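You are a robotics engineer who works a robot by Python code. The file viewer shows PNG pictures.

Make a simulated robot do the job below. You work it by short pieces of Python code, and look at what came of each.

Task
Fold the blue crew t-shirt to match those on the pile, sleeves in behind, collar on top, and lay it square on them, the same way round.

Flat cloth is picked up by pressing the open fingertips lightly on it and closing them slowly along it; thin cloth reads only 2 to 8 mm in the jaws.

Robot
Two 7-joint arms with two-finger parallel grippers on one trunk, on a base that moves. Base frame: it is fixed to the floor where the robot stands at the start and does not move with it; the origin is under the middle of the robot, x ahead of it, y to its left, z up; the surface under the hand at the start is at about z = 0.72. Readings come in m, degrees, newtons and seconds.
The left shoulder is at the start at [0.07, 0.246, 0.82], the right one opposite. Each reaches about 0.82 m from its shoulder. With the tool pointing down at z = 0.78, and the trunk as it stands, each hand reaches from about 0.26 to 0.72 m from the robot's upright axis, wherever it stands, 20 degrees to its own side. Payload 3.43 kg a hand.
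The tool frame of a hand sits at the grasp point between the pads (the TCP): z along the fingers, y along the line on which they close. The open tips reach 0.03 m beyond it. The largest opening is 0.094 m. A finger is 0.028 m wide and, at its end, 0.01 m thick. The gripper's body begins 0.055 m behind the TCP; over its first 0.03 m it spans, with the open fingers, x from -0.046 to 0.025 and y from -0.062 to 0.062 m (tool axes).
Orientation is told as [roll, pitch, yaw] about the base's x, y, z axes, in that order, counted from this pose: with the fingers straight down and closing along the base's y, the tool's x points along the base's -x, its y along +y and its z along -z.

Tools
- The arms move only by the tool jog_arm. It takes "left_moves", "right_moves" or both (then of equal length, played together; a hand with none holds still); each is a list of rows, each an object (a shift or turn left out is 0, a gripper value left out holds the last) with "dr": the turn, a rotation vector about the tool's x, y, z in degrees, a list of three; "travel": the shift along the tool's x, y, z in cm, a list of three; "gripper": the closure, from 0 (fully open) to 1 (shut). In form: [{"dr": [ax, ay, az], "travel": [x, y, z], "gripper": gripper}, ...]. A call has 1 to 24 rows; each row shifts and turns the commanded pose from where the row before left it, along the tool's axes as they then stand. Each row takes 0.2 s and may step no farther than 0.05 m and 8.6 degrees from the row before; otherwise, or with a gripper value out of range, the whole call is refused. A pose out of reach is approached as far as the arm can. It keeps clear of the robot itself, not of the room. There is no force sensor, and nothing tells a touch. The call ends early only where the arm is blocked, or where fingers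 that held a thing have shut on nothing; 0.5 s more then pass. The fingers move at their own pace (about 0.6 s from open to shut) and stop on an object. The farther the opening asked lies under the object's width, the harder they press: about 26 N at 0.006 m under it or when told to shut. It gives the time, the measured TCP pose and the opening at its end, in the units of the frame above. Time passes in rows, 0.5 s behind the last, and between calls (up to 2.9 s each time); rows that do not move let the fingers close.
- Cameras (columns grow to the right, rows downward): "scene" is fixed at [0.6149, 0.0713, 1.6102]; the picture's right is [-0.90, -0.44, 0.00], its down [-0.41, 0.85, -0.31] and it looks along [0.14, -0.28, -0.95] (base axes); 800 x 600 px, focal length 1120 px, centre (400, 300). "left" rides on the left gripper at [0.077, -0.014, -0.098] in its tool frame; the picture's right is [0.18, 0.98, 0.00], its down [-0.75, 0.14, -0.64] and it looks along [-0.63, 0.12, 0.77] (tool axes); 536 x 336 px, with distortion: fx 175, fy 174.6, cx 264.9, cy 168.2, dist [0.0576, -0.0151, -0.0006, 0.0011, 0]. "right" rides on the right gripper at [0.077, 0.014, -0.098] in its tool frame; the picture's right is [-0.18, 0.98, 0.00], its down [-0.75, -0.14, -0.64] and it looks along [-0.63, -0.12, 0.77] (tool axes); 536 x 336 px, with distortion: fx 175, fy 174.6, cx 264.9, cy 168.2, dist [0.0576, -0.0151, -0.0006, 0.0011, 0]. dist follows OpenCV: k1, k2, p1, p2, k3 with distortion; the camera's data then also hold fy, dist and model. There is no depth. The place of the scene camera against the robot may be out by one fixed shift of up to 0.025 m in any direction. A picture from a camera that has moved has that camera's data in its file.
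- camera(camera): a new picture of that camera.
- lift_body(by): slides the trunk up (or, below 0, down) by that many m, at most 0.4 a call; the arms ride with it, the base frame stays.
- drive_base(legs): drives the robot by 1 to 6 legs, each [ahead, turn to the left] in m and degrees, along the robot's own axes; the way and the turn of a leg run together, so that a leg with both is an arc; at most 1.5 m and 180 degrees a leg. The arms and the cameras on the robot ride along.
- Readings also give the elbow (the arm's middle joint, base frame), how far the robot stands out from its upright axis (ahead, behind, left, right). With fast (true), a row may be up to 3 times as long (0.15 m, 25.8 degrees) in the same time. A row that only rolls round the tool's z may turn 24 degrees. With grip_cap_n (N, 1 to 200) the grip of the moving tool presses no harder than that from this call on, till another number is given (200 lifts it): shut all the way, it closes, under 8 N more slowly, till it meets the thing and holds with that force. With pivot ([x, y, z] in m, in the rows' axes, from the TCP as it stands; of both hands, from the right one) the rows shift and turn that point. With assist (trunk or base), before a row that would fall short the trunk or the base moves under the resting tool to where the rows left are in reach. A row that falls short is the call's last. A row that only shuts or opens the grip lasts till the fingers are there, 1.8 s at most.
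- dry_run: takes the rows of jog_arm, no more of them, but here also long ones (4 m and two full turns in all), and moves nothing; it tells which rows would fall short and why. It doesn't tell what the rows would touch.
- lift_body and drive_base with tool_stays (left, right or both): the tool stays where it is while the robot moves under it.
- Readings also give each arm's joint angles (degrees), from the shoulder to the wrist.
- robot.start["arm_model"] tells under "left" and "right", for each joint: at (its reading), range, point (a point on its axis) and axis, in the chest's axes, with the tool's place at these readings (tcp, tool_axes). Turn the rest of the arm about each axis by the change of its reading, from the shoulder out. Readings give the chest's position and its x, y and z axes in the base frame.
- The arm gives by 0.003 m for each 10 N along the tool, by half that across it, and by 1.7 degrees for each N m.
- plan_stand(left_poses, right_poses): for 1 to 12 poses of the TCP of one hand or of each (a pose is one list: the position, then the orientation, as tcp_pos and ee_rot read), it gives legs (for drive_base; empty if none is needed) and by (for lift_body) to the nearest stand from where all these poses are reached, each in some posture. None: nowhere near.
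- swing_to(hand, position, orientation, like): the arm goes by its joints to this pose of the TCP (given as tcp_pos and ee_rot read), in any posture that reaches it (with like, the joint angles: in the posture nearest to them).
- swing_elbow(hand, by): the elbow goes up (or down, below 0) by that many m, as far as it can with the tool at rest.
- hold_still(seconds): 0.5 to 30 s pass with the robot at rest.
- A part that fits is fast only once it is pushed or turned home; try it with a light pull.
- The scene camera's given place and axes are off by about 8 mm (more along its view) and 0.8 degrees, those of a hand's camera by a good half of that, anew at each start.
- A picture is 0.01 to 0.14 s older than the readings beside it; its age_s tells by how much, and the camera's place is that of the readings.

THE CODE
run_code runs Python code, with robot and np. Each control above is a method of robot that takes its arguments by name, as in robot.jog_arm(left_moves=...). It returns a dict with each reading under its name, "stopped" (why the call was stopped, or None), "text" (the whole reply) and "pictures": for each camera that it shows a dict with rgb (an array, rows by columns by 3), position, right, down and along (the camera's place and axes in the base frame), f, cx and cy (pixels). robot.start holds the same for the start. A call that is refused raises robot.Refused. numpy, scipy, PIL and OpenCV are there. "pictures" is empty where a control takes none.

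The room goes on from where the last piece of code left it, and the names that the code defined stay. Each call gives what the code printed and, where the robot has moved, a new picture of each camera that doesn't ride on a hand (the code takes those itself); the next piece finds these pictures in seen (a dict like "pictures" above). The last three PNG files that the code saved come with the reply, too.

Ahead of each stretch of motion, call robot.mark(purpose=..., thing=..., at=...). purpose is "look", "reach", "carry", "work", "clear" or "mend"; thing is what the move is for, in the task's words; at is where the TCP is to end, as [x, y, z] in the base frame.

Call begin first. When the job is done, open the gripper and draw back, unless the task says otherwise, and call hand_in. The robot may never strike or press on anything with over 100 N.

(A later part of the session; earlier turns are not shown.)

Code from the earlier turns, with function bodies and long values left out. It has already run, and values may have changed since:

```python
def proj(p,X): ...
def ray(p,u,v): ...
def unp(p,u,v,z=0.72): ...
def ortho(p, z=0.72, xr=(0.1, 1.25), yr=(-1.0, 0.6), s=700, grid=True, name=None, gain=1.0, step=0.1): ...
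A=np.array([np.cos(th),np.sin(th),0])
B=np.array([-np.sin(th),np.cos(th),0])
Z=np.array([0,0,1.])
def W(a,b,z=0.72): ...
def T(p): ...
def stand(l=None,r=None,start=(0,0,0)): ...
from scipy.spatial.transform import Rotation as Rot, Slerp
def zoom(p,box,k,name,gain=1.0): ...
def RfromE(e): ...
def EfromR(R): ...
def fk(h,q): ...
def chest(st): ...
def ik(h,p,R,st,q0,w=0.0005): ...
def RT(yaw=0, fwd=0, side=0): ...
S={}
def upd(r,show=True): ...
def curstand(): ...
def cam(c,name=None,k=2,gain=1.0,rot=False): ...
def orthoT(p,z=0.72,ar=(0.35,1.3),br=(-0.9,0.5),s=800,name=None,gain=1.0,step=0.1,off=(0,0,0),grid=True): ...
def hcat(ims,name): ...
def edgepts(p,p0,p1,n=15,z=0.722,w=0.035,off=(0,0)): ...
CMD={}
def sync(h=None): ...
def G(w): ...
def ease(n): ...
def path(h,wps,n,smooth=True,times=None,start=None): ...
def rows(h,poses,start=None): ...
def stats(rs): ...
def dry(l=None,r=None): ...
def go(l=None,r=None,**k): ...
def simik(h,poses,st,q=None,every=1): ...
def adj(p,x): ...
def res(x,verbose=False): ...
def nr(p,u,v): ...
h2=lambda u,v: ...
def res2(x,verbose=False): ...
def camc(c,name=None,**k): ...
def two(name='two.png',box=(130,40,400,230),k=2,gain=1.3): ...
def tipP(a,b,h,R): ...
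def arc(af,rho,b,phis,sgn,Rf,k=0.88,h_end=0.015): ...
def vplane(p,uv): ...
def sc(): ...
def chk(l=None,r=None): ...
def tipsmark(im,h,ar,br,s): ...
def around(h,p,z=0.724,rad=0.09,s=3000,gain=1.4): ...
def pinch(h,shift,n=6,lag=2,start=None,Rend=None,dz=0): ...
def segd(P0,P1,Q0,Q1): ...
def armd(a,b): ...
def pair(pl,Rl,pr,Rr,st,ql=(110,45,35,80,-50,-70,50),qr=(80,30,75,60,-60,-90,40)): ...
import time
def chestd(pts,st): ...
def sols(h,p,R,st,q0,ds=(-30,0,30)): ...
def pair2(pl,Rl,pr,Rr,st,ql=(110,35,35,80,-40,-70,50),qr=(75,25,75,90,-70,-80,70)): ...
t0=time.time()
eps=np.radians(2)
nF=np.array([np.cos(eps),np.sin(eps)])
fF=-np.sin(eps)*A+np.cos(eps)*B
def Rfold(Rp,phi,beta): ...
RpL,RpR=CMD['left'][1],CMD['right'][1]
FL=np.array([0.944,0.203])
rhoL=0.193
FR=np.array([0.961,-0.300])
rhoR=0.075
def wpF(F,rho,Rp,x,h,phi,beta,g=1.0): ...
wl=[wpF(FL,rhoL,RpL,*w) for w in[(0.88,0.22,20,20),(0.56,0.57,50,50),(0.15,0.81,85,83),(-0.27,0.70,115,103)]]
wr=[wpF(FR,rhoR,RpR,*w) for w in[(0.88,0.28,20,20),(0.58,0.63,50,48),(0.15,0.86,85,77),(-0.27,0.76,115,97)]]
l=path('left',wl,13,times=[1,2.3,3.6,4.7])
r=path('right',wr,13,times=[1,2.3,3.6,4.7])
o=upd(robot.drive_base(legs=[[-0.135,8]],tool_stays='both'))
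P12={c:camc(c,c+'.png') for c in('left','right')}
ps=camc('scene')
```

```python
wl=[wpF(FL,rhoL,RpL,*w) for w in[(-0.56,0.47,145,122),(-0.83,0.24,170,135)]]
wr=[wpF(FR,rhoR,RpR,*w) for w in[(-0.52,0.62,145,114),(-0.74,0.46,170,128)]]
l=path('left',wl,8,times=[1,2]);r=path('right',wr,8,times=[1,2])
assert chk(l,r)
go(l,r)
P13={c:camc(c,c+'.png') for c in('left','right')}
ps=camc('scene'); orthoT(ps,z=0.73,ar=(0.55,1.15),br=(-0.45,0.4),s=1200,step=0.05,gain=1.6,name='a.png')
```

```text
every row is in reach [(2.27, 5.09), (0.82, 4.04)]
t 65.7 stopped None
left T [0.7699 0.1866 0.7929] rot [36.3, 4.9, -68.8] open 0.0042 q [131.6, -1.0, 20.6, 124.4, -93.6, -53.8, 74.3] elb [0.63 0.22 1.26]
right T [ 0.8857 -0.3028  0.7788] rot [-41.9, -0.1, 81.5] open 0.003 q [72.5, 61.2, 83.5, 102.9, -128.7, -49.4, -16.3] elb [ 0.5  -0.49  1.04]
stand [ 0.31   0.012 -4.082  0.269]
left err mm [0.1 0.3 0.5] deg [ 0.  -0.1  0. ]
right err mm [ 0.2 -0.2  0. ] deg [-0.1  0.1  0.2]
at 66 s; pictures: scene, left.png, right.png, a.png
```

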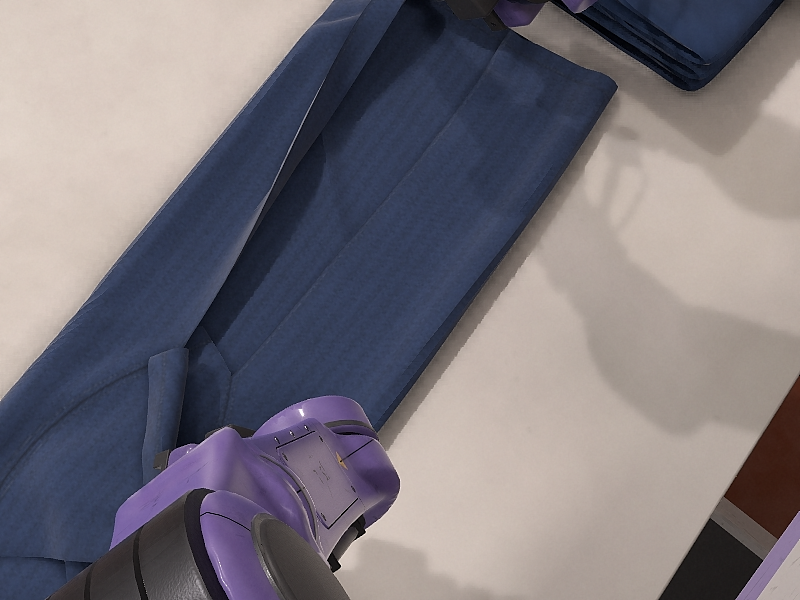

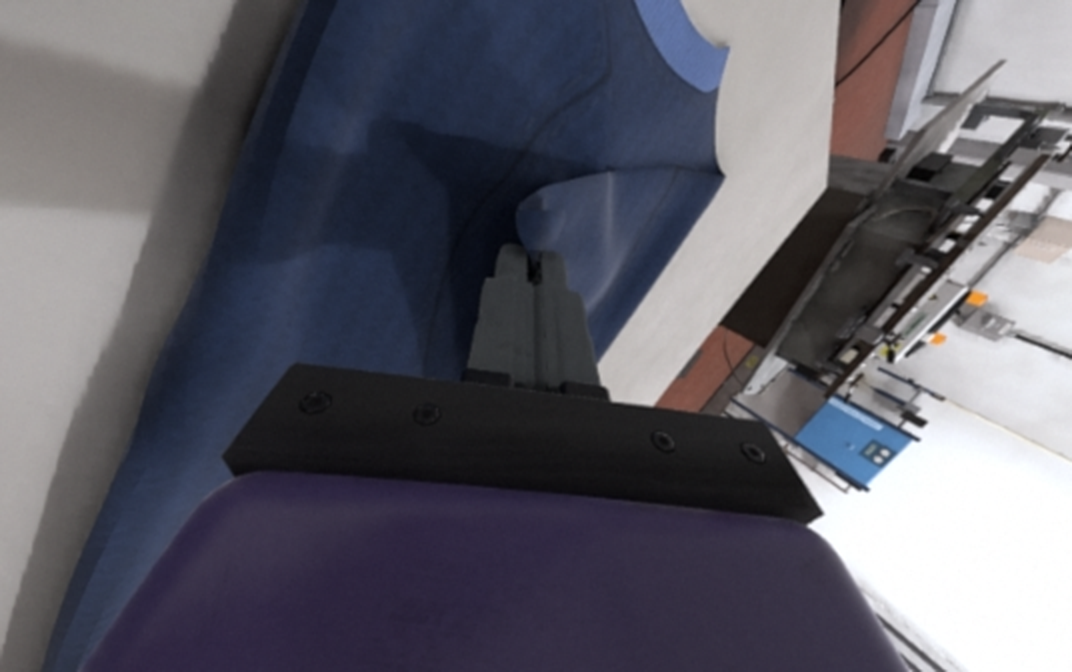

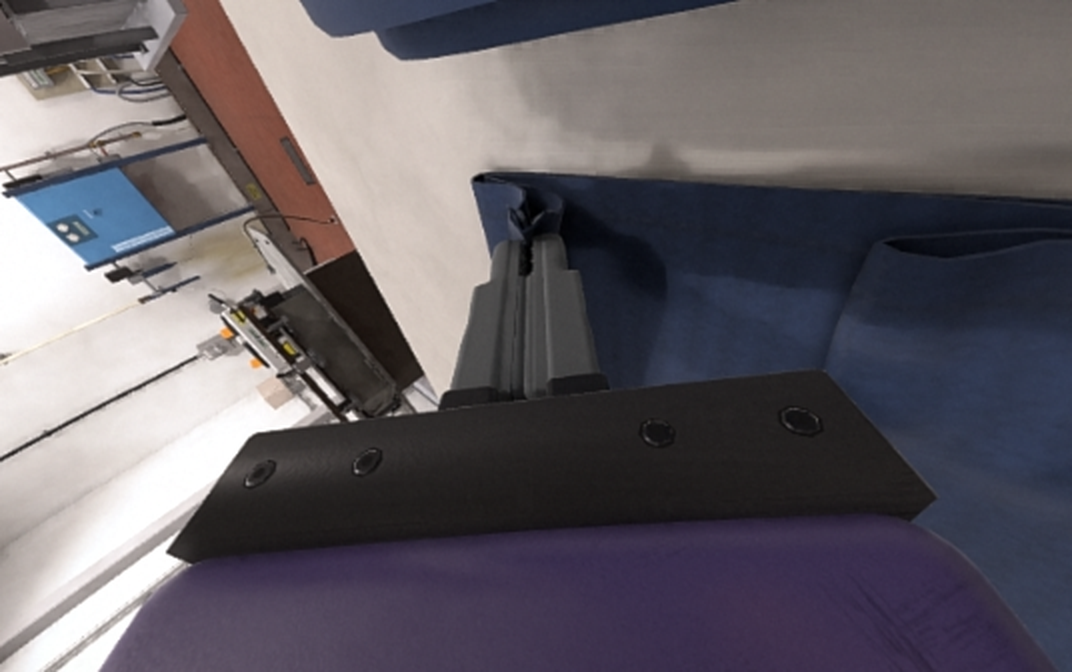

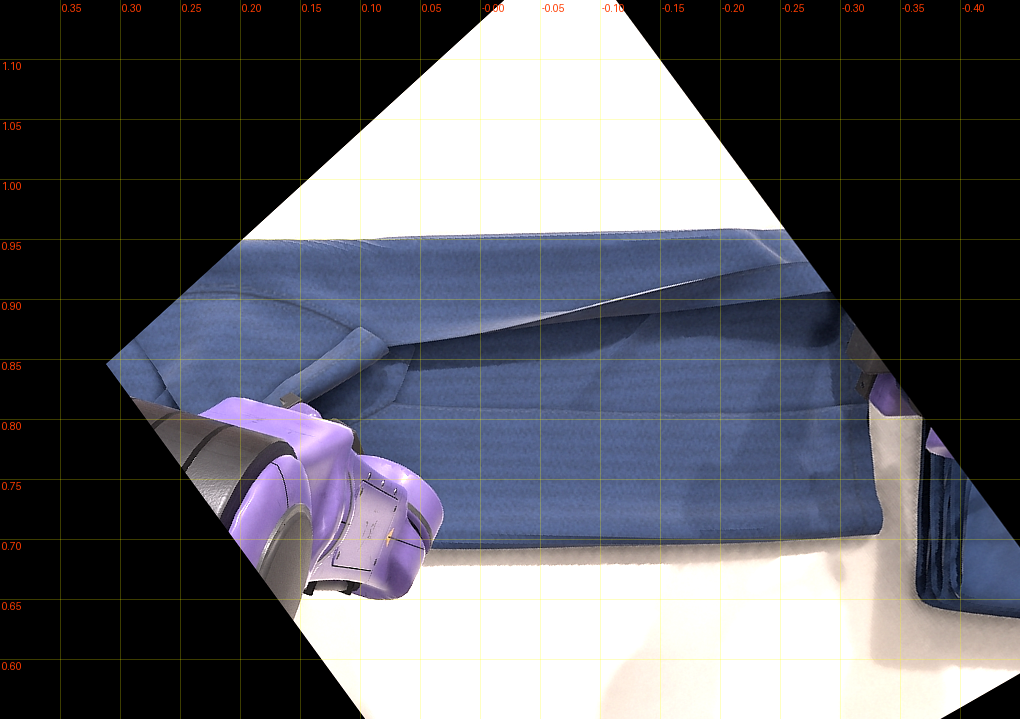

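```python
robot.mark(purpose='clear',thing='far side and sleeve of the blue crew t-shirt',at=list(W(0.72,0.17,0.84)))
def rel(h,da,db,dz,R=None,g=None,start=None):
    p,Rr,gg=start or CMD[h]; return (p+da*A+db*B+dz*Z,Rr if R is None else R,gg if g is None else g)
gl=G(0.036)
l=[rel('left',-0.002,0,0,g=gl),rel('left',-0.004,0,0,g=gl)]; r=[rel('right',-0.002,0,0,g=gl),rel('right',-0.004,0,0,g=gl)]
l+=path('left',[rel('left',-0.045,-0.02,0.008,g=gl),rel('left',-0.055,-0.025,0.06,R=RT(-60,20),g=gl)],7,start=l[-1])
r+=path('right',[rel('right',-0.05,0,0.008,g=gl),rel('right',-0.085,0,0.07,R=RT(80,20),g=gl)],7,start=r[-1])
assert chk(l,r)
go(l,r)
P14={c:camc(c,c+'.png') for c in('left','right')}
ps=camc('scene'); orthoT(ps,z=0.73,ar=(0.55,1.15),br=(-0.45,0.4),s=1200,step=0.05,gain=1.6,name='a.png')
```

```text
every row is in reach [(2.35, 5.73), (2.4, 5.86)]
t 67.9 stopped None
left T [0.7148 0.162  0.8529] rot [17.4, -10.0, -71.7] open 0.0361 q [148.2, 21.1, 21.5, 139.5, -93.4, -37.0, 56.2] elb [0.57 0.33 1.31]
right T [ 0.7997 -0.3025  0.8482] rot [-20.1, -3.4, 70.4] open 0.0361 q [82.2, 69.4, 87.9, 116.2, -88.4, -80.9, -10.1] elb [ 0.47 -0.51  1.07]
stand [ 0.31   0.013 -4.082  0.27 ]
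left err mm [-0.1  0.7  0.5] deg [ 0.1 -0.1 -0.2]
right err mm [-0.8  0.1 -0.6] deg [ 0.4 -0.  -0.1]
at 68 s; pictures: scene, left.png, right.png, a.png
```

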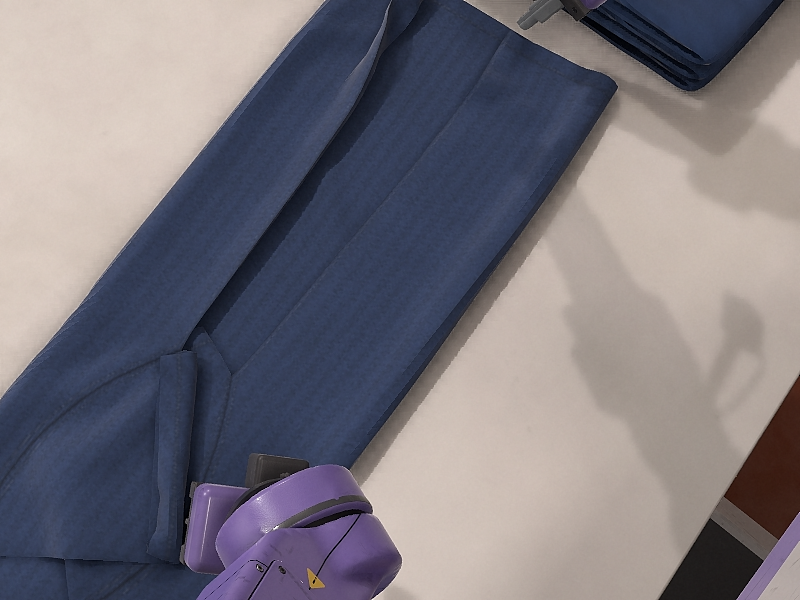

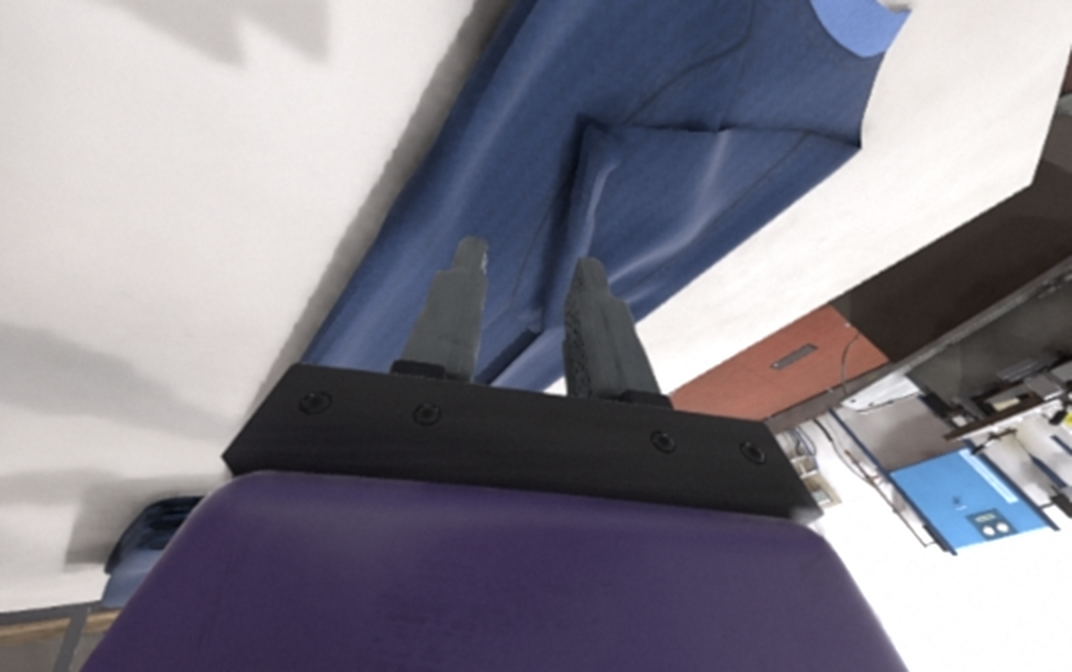

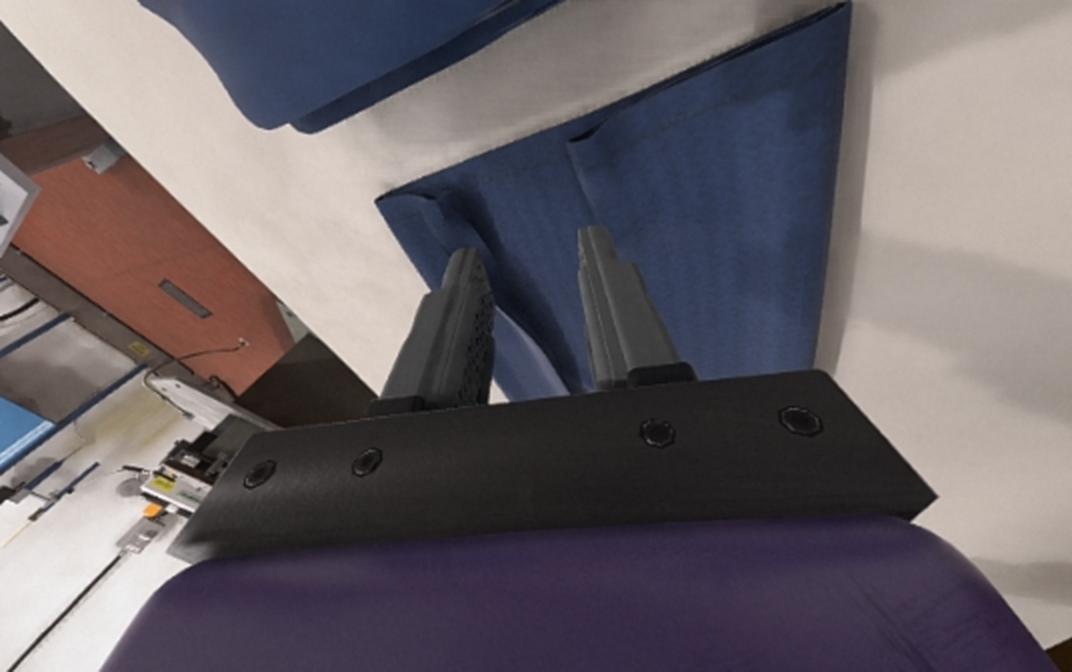

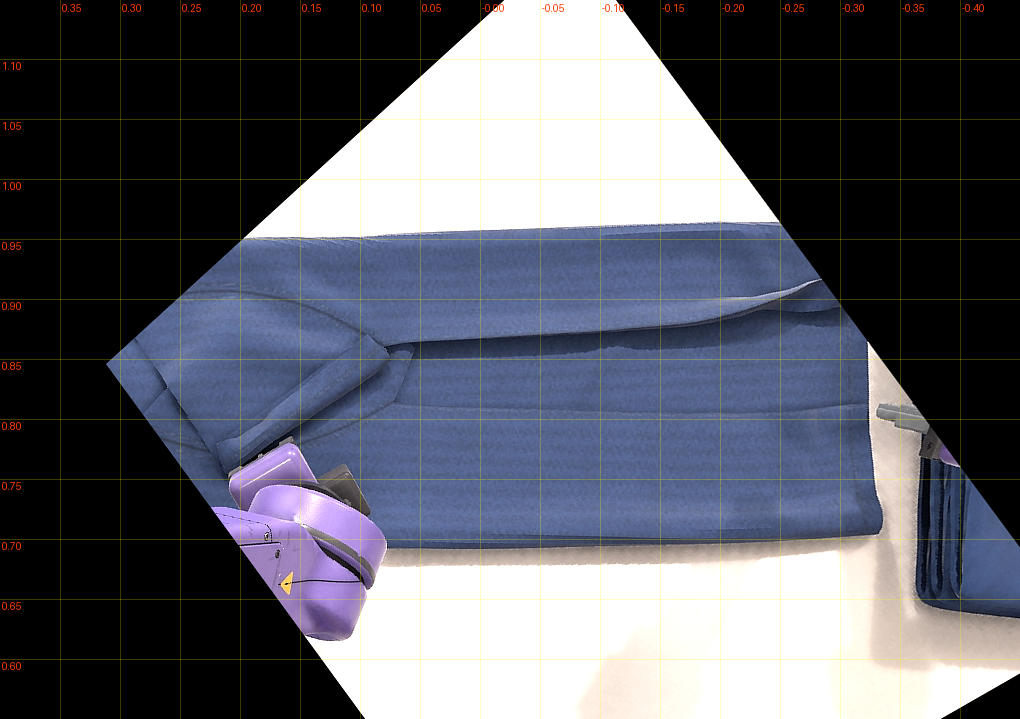

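```python
def simpair(wl,wr,st,ql,qr,show=True):
    for (pl,Rl),(pr,Rr) in zip(wl,wr):
        ql,el,_,a=ik('left',pl,Rl,st,ql); qr,er,_,b=ik('right',pr,Rr,st,qr)
        a=np.array([a[1],a[3],a[5],pl]);b=np.array([b[1],b[3],b[5],pr])
        if show: print(T(pl).round(2),ql.round(0),round(el*1000),'|',T(pr).round(2),qr.round(0),round(er*1000),'d%.2f c%.2f %.2f'%(armd(a,b),chestd(a,st),chestd(b,st)))
    return ql,qr
np.set_printoptions(suppress=True,linewidth=200)
stA=[0.432,-0.016,-22,0.27]; stB=[0.335,0.005,-2,0.27]; stC=[0.11,0.012,-2,0.27]
def pr_(aL,aR,b,h,side=0,fl=0): 
    Rl=RT(-178,fl,side);Rr=RT(2,0,side); return (tipP(aL,b,h,Rl),Rl),(tipP(aR,b,h,Rr),Rr)
seq=[pr_(0.93,0.74,-0.305,0),pr_(0.93,0.74,-0.29,0.15,-8),pr_(0.93,0.74,-0.29,0.35,-15),pr_(0.925,0.735,-0.17,0.32,-15)]
print('A');ql,qr=simpair([s[0] for s in seq],[s[1] for s in seq],stA,(100,0,35,50,-30,-80,-80),(75,45,80,110,-75,-80,70))
seq=[pr_(0.925,0.735,-0.17,0.32,-15),pr_(0.92,0.73,0.0,0.18,-15),pr_(0.915,0.725,0.15,0.03,-15),pr_(0.915,0.725,0.15,0.03,0),pr_(0.915,0.725,0.09,0.0,0)]
print('B');ql,qr=simpair([s[0] for s in seq],[s[1] for s in seq],stB,ql,qr)
def rotp(c,psi,h=0.003,hw=0.09):
    d=np.array([np.cos(np.radians(psi)),np.sin(np.radians(psi))]); Rl=RT(psi-180);Rr=RT(psi)
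    return (tipP(*(c+hw*d),h,Rl),Rl),(tipP(*(c-hw*d),h,Rr),Rr)
seq=[rotp(np.array(c),p) for c,p in[((0.80,0.11),30),((0.75,0.10),60),((0.68,0.05),90)]]
ql,qr=simpair([s[0] for s in seq],[s[1] for s in seq],stB,ql,qr)
print('C')
seq=[((tipP(a,0.15,h,RT(-90,t)),RT(-90,t)),(tipP(a,-0.05,h,RT(90,t)),RT(90,t))) for a,h,t in[(0.47,0.0,0),(0.44,0.06,30),(0.40,0.04,60),(0.39,-0.005,90),(0.44,0,90),(0.44,0,100),(0.50,0.15,60),(0.55,0.3,30),(0.6,0.45,10)]]
ql,qr=simpair([s[0] for s in seq],[s[1] for s in seq],stC,ql,qr)
print('D')
for lift in(0.27,0.2):
  seq=[((tipP(a,-0.40,h,RT(-90,t)),RT(-90,t)),(tipP(a,-0.60,h,RT(90,t)),RT(90,t))) for a,h,t in[(0.72,0.42,0),(0.72,0.33,-10),(0.83,0.2,-25),(0.93,0.085,-38),(0.96,0.11,-30)]]
  simpair([s[0] for s in seq],[s[1] for s in seq],[0.44,-0.5,0,lift],ql,qr)
```

```text
A
[ 0.93 -0.3   0.75] [ 88. -21.  43.  32. -28. -78. -89.] 0 | [ 0.74 -0.3   0.75] [ 79.  50.  76. 119. -82. -88.  75.] 0 d0.17 c0.20 0.23
[ 0.93 -0.29  0.9 ] [114.  -4.  52.  64. -26. -73. -84.] 0 | [ 0.74 -0.29  0.9 ] [ 103.   45.   77.  127.  -54. -107.   91.] 0 d0.18 c0.21 0.22
[ 0.93 -0.28  1.1 ] [128.   0.  62.  58. -12. -91. -81.] 0 | [ 0.74 -0.28  1.1 ] [ 135.   37.   78.  114.  -15. -128.   94.] 0 d0.18 c0.19 0.20
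[ 0.93 -0.16  1.07] [136.  25.  58.  92. -21. -81. -82.] 0 | [ 0.73 -0.16  1.07] [ 134.   18.   82.  112.  -16. -117.  103.] 0 d0.18 c0.23 0.18
B
[ 0.93 -0.16  1.07] [ 108.  -21.   87.   20.  -30. -109.  -97.] 16 | [ 0.73 -0.16  1.07] [ 136.   38.   69.  112.  -17. -124.  106.] 0 d0.13 c0.18 0.21
[0.92 0.01 0.93] [  98.   19.   82.   71.  -45.  -90. -100.] 0 | [0.73 0.01 0.93] [ 116.    6.   71.  100.  -35. -104.  114.] 0 d0.14 c0.25 0.21
[0.92 0.16 0.78] [  84.   40.   78.   79.  -58.  -75. -119.] 0 | [0.72 0.16 0.78] [  70.  -21.   88.   61.  -68. -125.  123.] 3 d0.13 c0.29 0.18
[0.92 0.15 0.78] [  89.   31.   71.   77.  -62.  -85. -106.] 0 | [0.72 0.15 0.78] [  66.   -9.   94.   77.  -79. -112.  117.] 0 d0.14 c0.28 0.19
[0.92 0.09 0.75] [  85.   21.   71.   70.  -63.  -82. -103.] 0 | [0.72 0.09 0.75] [  63.    3.   92.   88.  -82. -109.  116.] 0 d0.14 c0.26 0.20
[0.88 0.16 0.76] [ 91.  35.  65.  87. -66. -78. -75.] 0 | [0.72 0.06 0.76] [  62.    8.   94.   94.  -82. -111.   88.] 0 d0.18 c0.28 0.21
[0.8  0.18 0.76] [ 96.  46.  59. 108. -74. -74. -35.] 0 | [0.7  0.02 0.76] [  60.   17.   94.  104.  -83. -113.   60.] 0 d0.18 c0.27 0.20
[0.68 0.14 0.76] [ 97.  47.  54. 129. -85. -75.  18.] 0 | [ 0.68 -0.04  0.76] [  57.   30.   95.  117.  -84. -113.   30.] 0 d0.18 c0.20 0.19
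C
[0.47 0.15 0.75] [ 97.  46.  55. 127. -84. -75.  15.] 0 | [ 0.47 -0.05  0.75] [  56.   32.   96.  116.  -84. -112.   26.] 0 d0.20 c0.21 0.20
[0.43 0.15 0.81] [  90.   42.   58.  142. -112. -100.   54.] 43 | [ 0.43 -0.05  0.81] [  55.   34.   88.  140. -109. -129.   53.] 0 d0.17 c0.12 0.09
[0.37 0.15 0.78] [  95.  -21.   24.  142.  -86. -146.  154.] 15 | [ 0.37 -0.05  0.78] [  45.   28.   62.  136. -148. -150.   74.] 0 d0.19 c0.07 0.11
[0.36 0.15 0.72] [  80.  -21.   10.  120.  -80. -162.  167.] 69 | [ 0.36 -0.05  0.72] [  41.   18.   48.  109. -162. -162.   98.] 17 d0.20 c0.14 0.19
[0.41 0.15 0.72] [  83.  -21.    9.  118.  -80. -162.  167.] 46 | [ 0.41 -0.05  0.72] [  45.   19.   49.  108. -161. -160.   97.] 0 d0.20 c0.15 0.19
[0.41 0.15 0.72] [  79.  -21.    6.  110.  -81. -162.  167.] 73 | [ 0.41 -0.05  0.72] [  46.   15.   47.  100. -162. -162.  102.] 17 d0.20 c0.16 0.19
[0.47 0.15 0.89] [ 120.    8.   38.  142. -111. -111.   98.] 59 | [ 0.47 -0.05  0.89] [  69.   30.   78.  142. -122. -141.   66.] 5 d0.15 c0.10 0.07
[0.54 0.15 1.05] [131.  55.  75. 134. -60. -99.  21.] 0 | [ 0.54 -0.05  1.05] [  92.   31.  110.  124.  -58. -134.   44.] 0 d0.20 c0.17 0.20
[0.59 0.15 1.2 ] [ 138.   36.   77.   88.  -15. -126.    8.] 0 | [ 0.59 -0.05  1.2 ] [ 117.   18.  105.   77.  -17. -148.   33.] 0 d0.20 c0.25 0.23
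D
[ 0.72 -0.4   1.17] [ 152.   41.   80.  118.    6. -120.   27.] 0 | [ 0.72 -0.6   1.17] [ 128.   41.  104.  118.    8. -137.   50.] 0 d0.20 c0.14 0.14
[ 0.73 -0.4   1.08] [ 140.   43.   76.  126.   -4. -109.   22.] 0 | [ 0.73 -0.6   1.08] [ 112.   43.  103.  126.   -4. -128.   46.] 0 d0.20 c0.15 0.15
[ 0.84 -0.4   0.95] [ 114.   33.   67.  102.  -15. -109.    5.] 0 | [ 0.84 -0.6   0.95] [  89.   36.   96.  102.  -17. -132.   29.] 0 d0.20 c0.25 0.27
[ 0.95 -0.4   0.83] [  91.   11.   65.   53.   -6. -126.   -8.] 0 | [ 0.95 -0.6   0.83] [  78.   14.   93.   53.  -16. -145.   11.] 0 d0.20 c0.24 0.24
[ 0.98 -0.4   0.86] [  95.   12.   66.   54.  -12. -122.  -10.] 0 | [ 0.98 -0.6   0.86] [  80.   14.   96.   54.  -24. -143.    9.] 0 d0.20 c0.25 0.24
[ 0.72 -0.4   1.17] [ 160.   36.   77.  105.   20. -132.   29.] 0 | [ 0.72 -0.6   1.17] [ 141.   37.   98.  105.   22. -146.   51.] 0 d0.20 c0.15 0.15
[ 0.73 -0.4   1.08] [ 149.   40.   75.  117.   11. -120.   24.] 0 | [ 0.73 -0.6   1.08] [ 126.   41.   99.  117.   11. -134.   46.] 0 d0.20 c0.15 0.15
[ 0.84 -0.4   0.95] [ 123.   32.   67.   99.   -2. -117.    9.] 0 | [ 0.84 -0.6   0.95] [ 101.   35.   93.  100.   -4. -137.   32.] 0 d0.20 c0.24 0.26
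[ 0.95 -0.4   0.83] [ 100.   13.   63.   58.    5. -132.   -2.] 0 | [ 0.95 -0.6   0.83] [  88.   16.   87.   58.   -2. -150.   18.] 0 d0.20 c0.24 0.25
[ 0.98 -0.4   0.86] [ 103.   13.   65.   56.   -2. -129.   -5.] 0 | [ 0.98 -0.6   0.86] [  90.   16.   91.   56.   -9. -149.   16.] 0 d0.20 c0.24 0.25
at 68 s; pictures: none, as the robot has not moved
```

```python
ql0=np.array([97,40,55,100,-80,-75,15.]);qr0=np.array([60,25,92,95,-84,-110,26.])
for aS,lift in((-0.05,0.27),(-0.12,0.27),(-0.05,0.12)):
    print(aS,lift)
    seq=[((tipP(a,0.11,h,RT(-90,t)),RT(-90,t)),(tipP(a,-0.09,h,RT(90,t)),RT(90,t))) for a,h,t in[(0.47,0.0,0),(0.45,0.05,25),(0.42,0.05,50),(0.39,0.02,70),(0.39,-0.005,88),(0.44,0,88),(0.47,0.12,60),(0.50,0.3,30),(0.5,0.45,10)]]
    simpair([s[0] for s in seq],[s[1] for s in seq],[aS,0.012,0,lift],ql0,qr0)
```

```text
-0.05 0.27
[0.47 0.11 0.75] [ 90.  26.  66.  86. -66. -78.  -8.] 0 | [ 0.47 -0.09  0.75] [  62.   29.  102.   87.  -81. -105.   -1.] 0 d0.20 c0.27 0.25
[0.44 0.11 0.8 ] [  94.   37.   66.  115. -101.  -78.   22.] 0 | [ 0.44 -0.09  0.8 ] [  59.   41.  102.  115. -107. -101.   14.] 0 d0.20 c0.24 0.22
[0.4  0.11 0.79] [  84.   38.   60.  129. -136.  -97.   51.] 0 | [ 0.4  -0.09  0.79] [  52.   45.   91.  129. -146. -101.   30.] 0 d0.20 c0.17 0.16
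[0.36 0.11 0.75] [  68.   33.   54.  123. -161. -118.   70.] 0 | [ 0.36 -0.09  0.75] [  68.   34.   54.  124. -162. -118.   69.] 0 d0.20 c0.17 0.17
[0.36 0.11 0.72] [  63.   22.   44.  107. -162. -138.   93.] 0 | [ 0.36 -0.09  0.72] [  63.   22.   44.  107. -162. -138.   93.] 0 d0.20 c0.20 0.20
[0.41 0.11 0.72] [  70.   19.   42.  103. -161. -128.   91.] 0 | [ 0.41 -0.09  0.72] [  70.   20.   42.  103. -161. -128.   91.] 0 d0.20 c0.21 0.21
[0.44 0.11 0.86] [  99.   35.   55.  128. -136.  -95.   55.] 0 | [ 0.44 -0.09  0.86] [ 100.   35.   54.  128. -136.  -95.   55.] 0 d0.20 c0.19 0.19
[0.49 0.11 1.05] [ 112.   38.   86.  108.  -68. -101.   12.] 0 | [ 0.49 -0.09  1.05] [ 113.   39.   85.  108.  -68. -100.   11.] 0 d0.20 c0.24 0.24
[0.49 0.11 1.2 ] [ 126.   20.   86.   67.  -21. -132.    7.] 0 | [ 0.49 -0.09  1.2 ] [ 127.   21.   85.   68.  -21. -131.    6.] 0 d0.20 c0.22 0.23
-0.12 0.27
[0.47 0.11 0.75] [ 85.  17.  71.  64. -61. -82. -20.] 0 | [ 0.47 -0.09  0.75] [  66.   19.  104.   65.  -81. -103.  -14.] 0 d0.20 c0.25 0.24
[0.44 0.11 0.8 ] [ 90.  32.  70. 100. -98. -75.   9.] 0 | [ 0.44 -0.09  0.8 ] [  62.   34.  104.  100. -107.  -96.    3.] 0 d0.20 c0.26 0.25
[0.4  0.11 0.79] [  82.   38.   67.  117. -138.  -86.   38.] 0 | [ 0.4  -0.09  0.79] [  53.   42.   96.  117. -145.  -91.   20.] 0 d0.20 c0.22 0.21
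[0.36 0.11 0.75] [  73.   32.   56.  115. -162. -104.   63.] 0 | [ 0.36 -0.09  0.75] [  74.   32.   55.  115. -162. -103.   64.] 0 d0.20 c0.20 0.20
[0.36 0.11 0.72] [  71.   18.   42.   99. -162. -124.   90.] 0 | [ 0.36 -0.09  0.72] [  71.   18.   41.   99. -162. -124.   90.] 0 d0.20 c0.21 0.22
[0.41 0.11 0.72] [  75.   15.   40.   93. -162. -114.   88.] 0 | [ 0.41 -0.09  0.72] [  76.   15.   39.   93. -162. -114.   89.] 0 d0.20 c0.23 0.23
[0.44 0.11 0.86] [ 106.   28.   50.  115. -136.  -79.   51.] 0 | [ 0.44 -0.09  0.86] [ 107.   29.   49.  115. -137.  -79.   51.] 0 d0.20 c0.24 0.24
[0.49 0.11 1.05] [113.  31.  81.  91. -69. -92.  -1.] 0 | [ 0.49 -0.09  1.05] [114.  31.  80.  92. -69. -92.  -2.] 0 d0.20 c0.26 0.26
[0.49 0.11 1.2 ] [ 121.    6.   88.   37.  -26. -136.   -7.] 0 | [ 0.49 -0.09  1.2 ] [ 121.    7.   87.   38.  -26. -135.   -7.] 0 d0.20 c0.20 0.20
-0.05 0.12
[0.47 0.11 0.75] [106.  30.  70.  93. -49. -94.  -3.] 0 | [ 0.47 -0.09  0.75] [  78.   32.  105.   93.  -57. -123.   12.] 0 d0.20 c0.26 0.27
[0.44 0.11 0.8 ] [113.  40.  72. 119. -75. -88.  17.] 0 | [ 0.44 -0.09  0.8 ] [  78.   41.  108.  119.  -78. -119.   23.] 0 d0.20 c0.23 0.23
[0.4  0.11 0.79] [ 110.   42.   67.  139. -107.  -98.   46.] 0 | [ 0.4  -0.09  0.79] [  72.   46.  100.  140. -111. -118.   35.] 0 d0.20 c0.16 0.16
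[0.36 0.11 0.75] [  93.   35.   58.  142. -131. -127.   72.] 9 | [ 0.36 -0.09  0.75] [  64.   44.   81.  142. -149. -124.   48.] 11 d0.18 c0.11 0.11
[0.36 0.11 0.72] [  80.   32.   50.  134. -151. -144.   84.] 0 | [ 0.36 -0.09  0.72] [  74.   37.   55.  134. -162. -137.   73.] 0 d0.20 c0.13 0.13
[0.41 0.11 0.72] [  89.   30.   48.  129. -151. -131.   81.] 0 | [ 0.41 -0.09  0.72] [  82.   36.   55.  129. -161. -126.   71.] 0 d0.20 c0.16 0.16
[0.44 0.11 0.86] [ 108.   44.   76.  134. -111. -101.   38.] 0 | [ 0.44 -0.09  0.86] [ 101.   46.   82.  135. -112. -104.   36.] 0 d0.20 c0.18 0.18
[0.49 0.11 1.05] [ 122.   31.   95.   90.  -48. -119.   10.] 0 | [ 0.49 -0.09  1.05] [ 119.   31.   99.   91.  -48. -122.   12.] 0 d0.20 c0.24 0.24
[0.49 0.11 1.2 ] [ 141.   -8.   47.   14.   38. -162.    3.] 16 | [ 0.49 -0.09  1.2 ] [ 141.   -7.   46.   14.   39. -162.    3.] 15 d0.20 c0.17 0.17
at 68 s; pictures: none, as the robot has not moved
```

```python
print([T(unp(P12['left'],*h2(*uv),0.724)).round(3) for uv in[(597,123),(527,20),(537,52)]],[T(unp(P14['left'],*h2(*uv),0.724)).round(3) for uv in[(860,147),(908,10)]])
print('hem',[T(unp(P14['right'],*h2(*uv),0.724)).round(3) for uv in[(375,201),(600,110),(850,3)]])
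HL=(0.93,-0.304);HR=(0.742,-0.312); w2=0.032
robot.mark(purpose='reach',thing='hem of the blue crew t-shirt',at=list(W(*HL,0.752)))
o=upd(robot.drive_base(legs=[[0.125,-18]],tool_stays='right'))
if o['stopped']: print(o['text'])
sync()
l=path('left',[(W(0.925,-0.2,0.84),RT(-150,5),G(w2)),(W(*HL,0.785),RT(-178),None)],17)
r=path('right',[(W(0.76,-0.305,0.83),RT(25,5),G(w2)),(W(*HR,0.785),RT(3),None)],17)
ok=chk(l,r)
```

```text
[array([0.952, 0.334, 0.724]), array([0.88 , 0.368, 0.724]), array([0.892, 0.355, 0.724])] [array([0.956, 0.333, 0.724]), array([0.873, 0.365, 0.724])]
hem [array([ 0.973, -0.321,  0.724]), array([ 0.798, -0.33 ,  0.724]), array([ 0.707, -0.335,  0.724])]
t 71.4 stopped None
left T [0.8623 0.0027 0.853 ] rot [17.4, -9.8, -89.5] open 0.0361 q [148.2, 21.3, 21.8, 139.4, -92.6, -37.4, 55.6] elb [0.78 0.21 1.31]
right T [ 0.801  -0.3003  0.8489] rot [-19.7, -3.4, 70.5] open 0.0361 q [83.0, 53.3, 86.0, 125.9, -90.3, -86.0, -0.7] elb [ 0.5  -0.54  1.06]
stand [  0.431  -0.015 -21.888   0.269]
every row is in reach [(2.49, 7.52), (1.05, 5.85)]
at 71 s; pictures: scene
```

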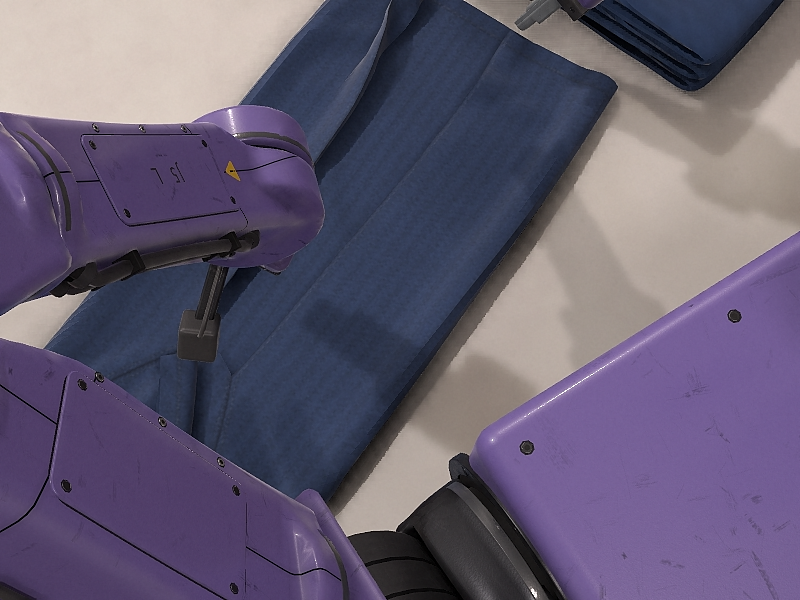

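```python
l2=l+path('left',[(W(HL[0],HL[1]-0.004,0.7497),None,None)],3,start=l[-1]); r2=r+path('right',[(W(*HR,0.7497),None,None)],3,start=r[-1])
assert chk(l2,r2)
go(l,r)
P15={c:camc(c,c+'.png') for c in('left','right')}
hcat([around(h,P15[h],z=0.726) for h in P15],'b.png')
```

```text
every row is in reach [(2.49, 7.52), (1.44, 5.85)]
t 75.4 stopped None
left T [ 0.9299 -0.3039  0.7849] rot [-0.1, -0.1, 171.8] open 0.0331 q [88.6, -15.9, 59.2, 37.0, -41.1, -84.5, -82.5] elb [ 0.8  -0.01  1.07]
right T [ 0.742  -0.3114  0.7851] rot [-0.1, 0.0, -7.4] open 0.0331 q [83.3, 51.8, 76.2, 121.1, -76.9, -90.7, 73.6] elb [ 0.51 -0.54  1.06]
stand [  0.431  -0.015 -21.86    0.273]
left err mm [-0.1  0.1 -0.1] deg [ 0.1 -0.1 -0.1]
right err mm [0.  0.6 0.1] deg [0.1 0.  0.1]
at 75 s; pictures: scene, left.png, right.png, b.png
```

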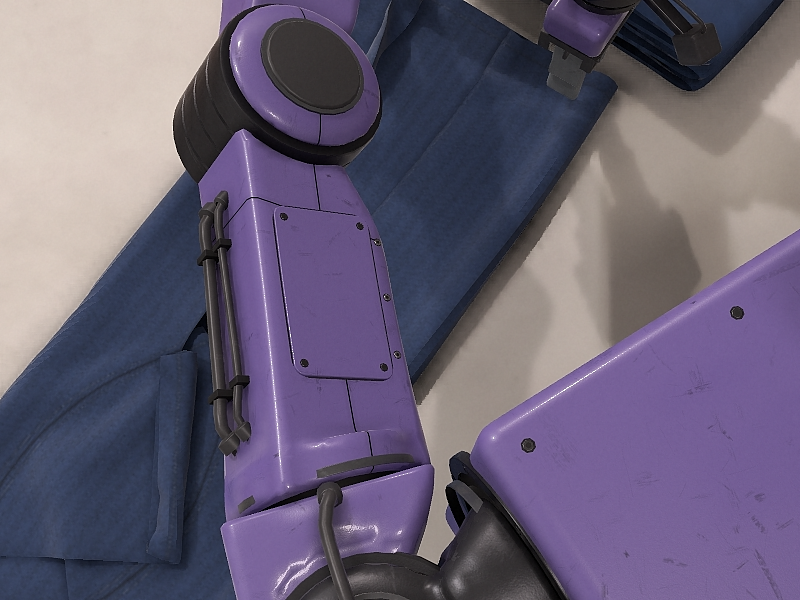

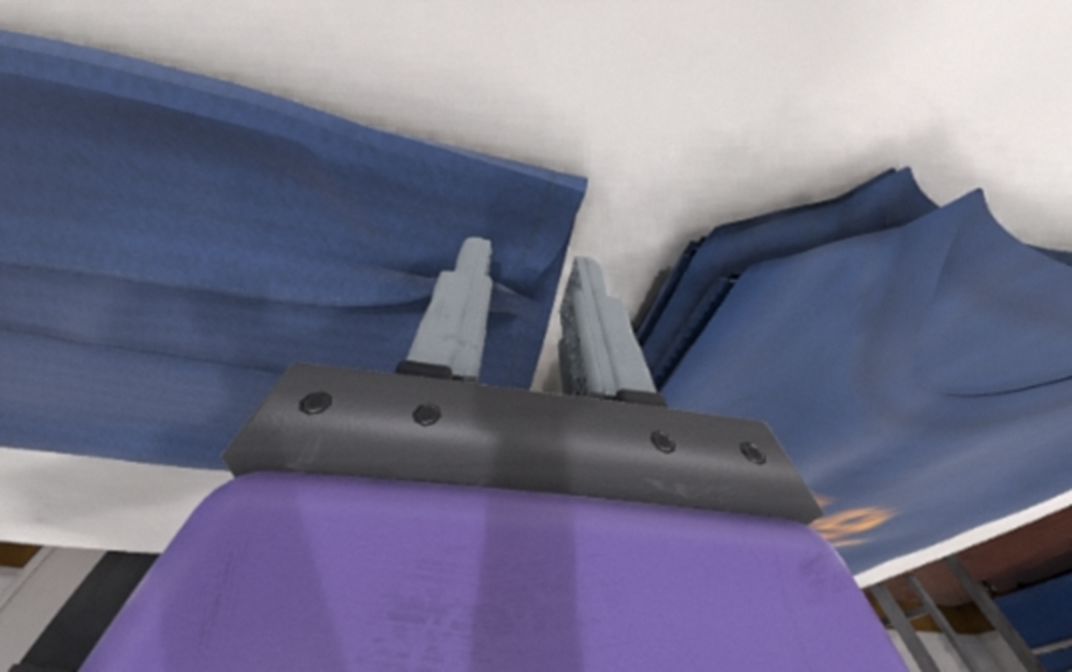

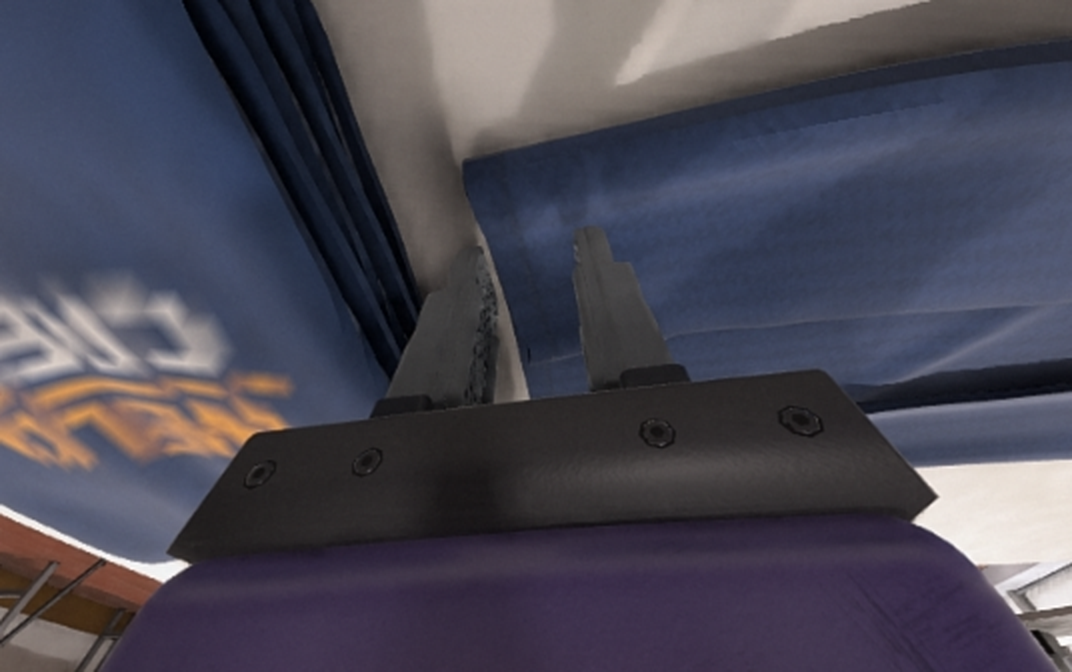

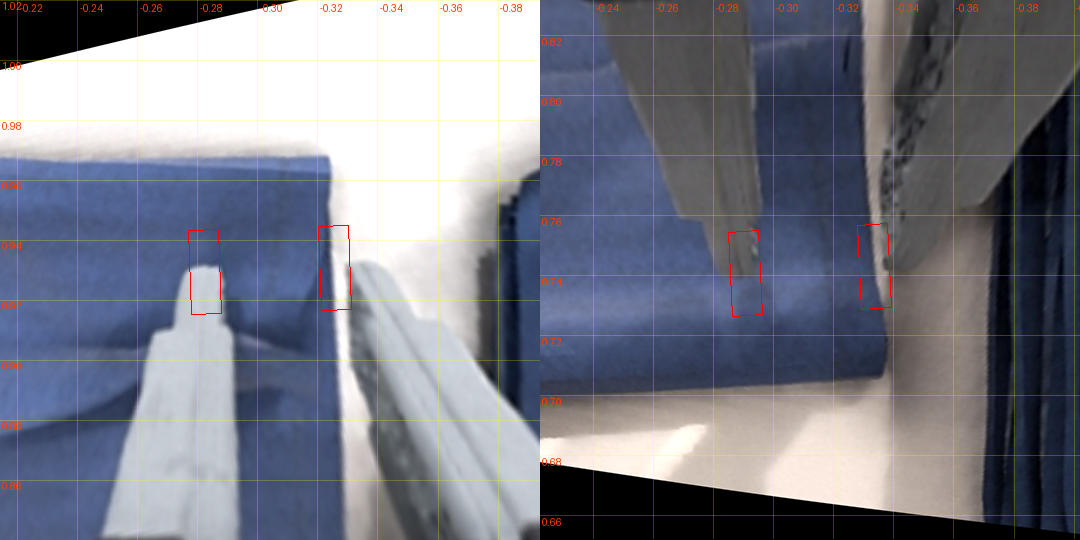

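```python
def pinch(h,shift,n=6,lag=2,start=None):
    p,R,g=start or CMD[h]; t0=T(p); out=[]
    for i in range(1,n+lag+2):
        f=min(1,i/n); fg=float(np.clip((i-lag)/n,0,1))
        out.append((W(t0[0]+shift[0]*f,t0[1]+shift[1]*f,t0[2]+0.0003*max(0,i-n)),R,g+(1-g)*fg))
    return out
HL=(0.928,-0.3035);HR=(0.742,-0.313)
l=path('left',[(W(*HL,0.7497),None,None)],6);r=path('right',[(W(*HR,0.7497),None,None)],6)
l+=[l[-1]];r+=[r[-1]]
l+=pinch('left',(-0.0005,0.012),start=l[-1]); r+=pinch('right',(-0.0006,0.012),start=r[-1])
assert chk(l,r)
go(l,r)
P16=two(k=3,box=(170,40,370,210))
```

```text
every row is in reach [(0.72, 0.0), (0.72, 0.0)]
t 79.2 stopped None
left T [ 0.9273 -0.2911  0.7551] rot [0.2, 0.2, 171.8] open 0.0042 q [87.7, -13.6, 56.9, 41.4, -43.4, -79.5, -82.8] elb [ 0.81 -0.    1.06]
right T [ 0.7414 -0.3003  0.7544] rot [0.2, -0.2, -7.4] open 0.0019 q [80.2, 49.3, 74.9, 119.2, -81.5, -87.4, 74.0] elb [ 0.52 -0.53  1.04]
stand [  0.429  -0.014 -21.855   0.269]
left err mm [-0.2  0.4  4.5] deg [-0.2  0.2 -0.1]
right err mm [0.  0.7 3.8] deg [-0.2 -0.2  0.1]
at 79 s; pictures: scene, two.png
```

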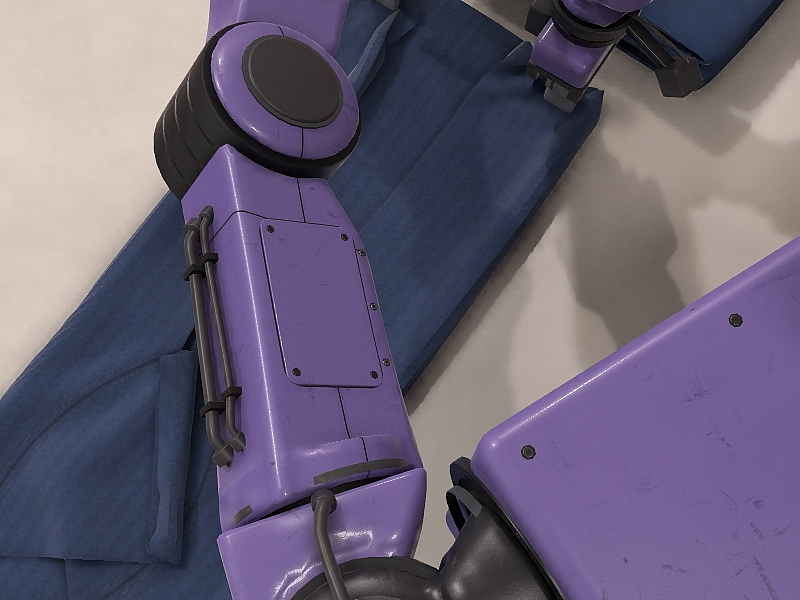

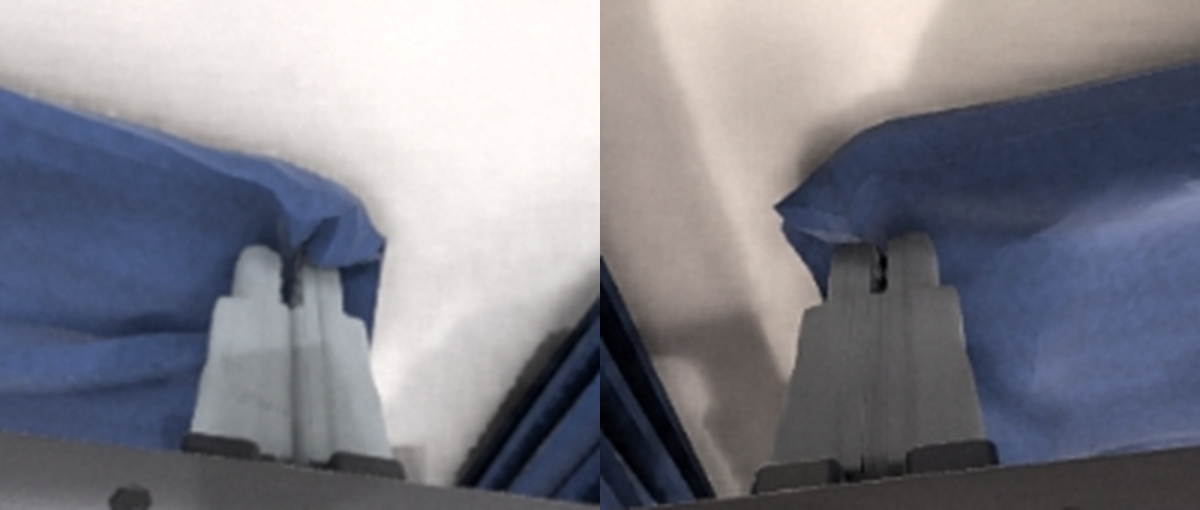

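```python
zoom(P16['left'],(215,85,335,185),8,'a.png',1.5)
zoom(P16['right'],(205,70,325,170),8,'b.png',2.4)
zoom(sc(),(360,0,640,200),4,'c.png',2.4)
```

```text
at 79 s; pictures: a.png, b.png, c.png
```

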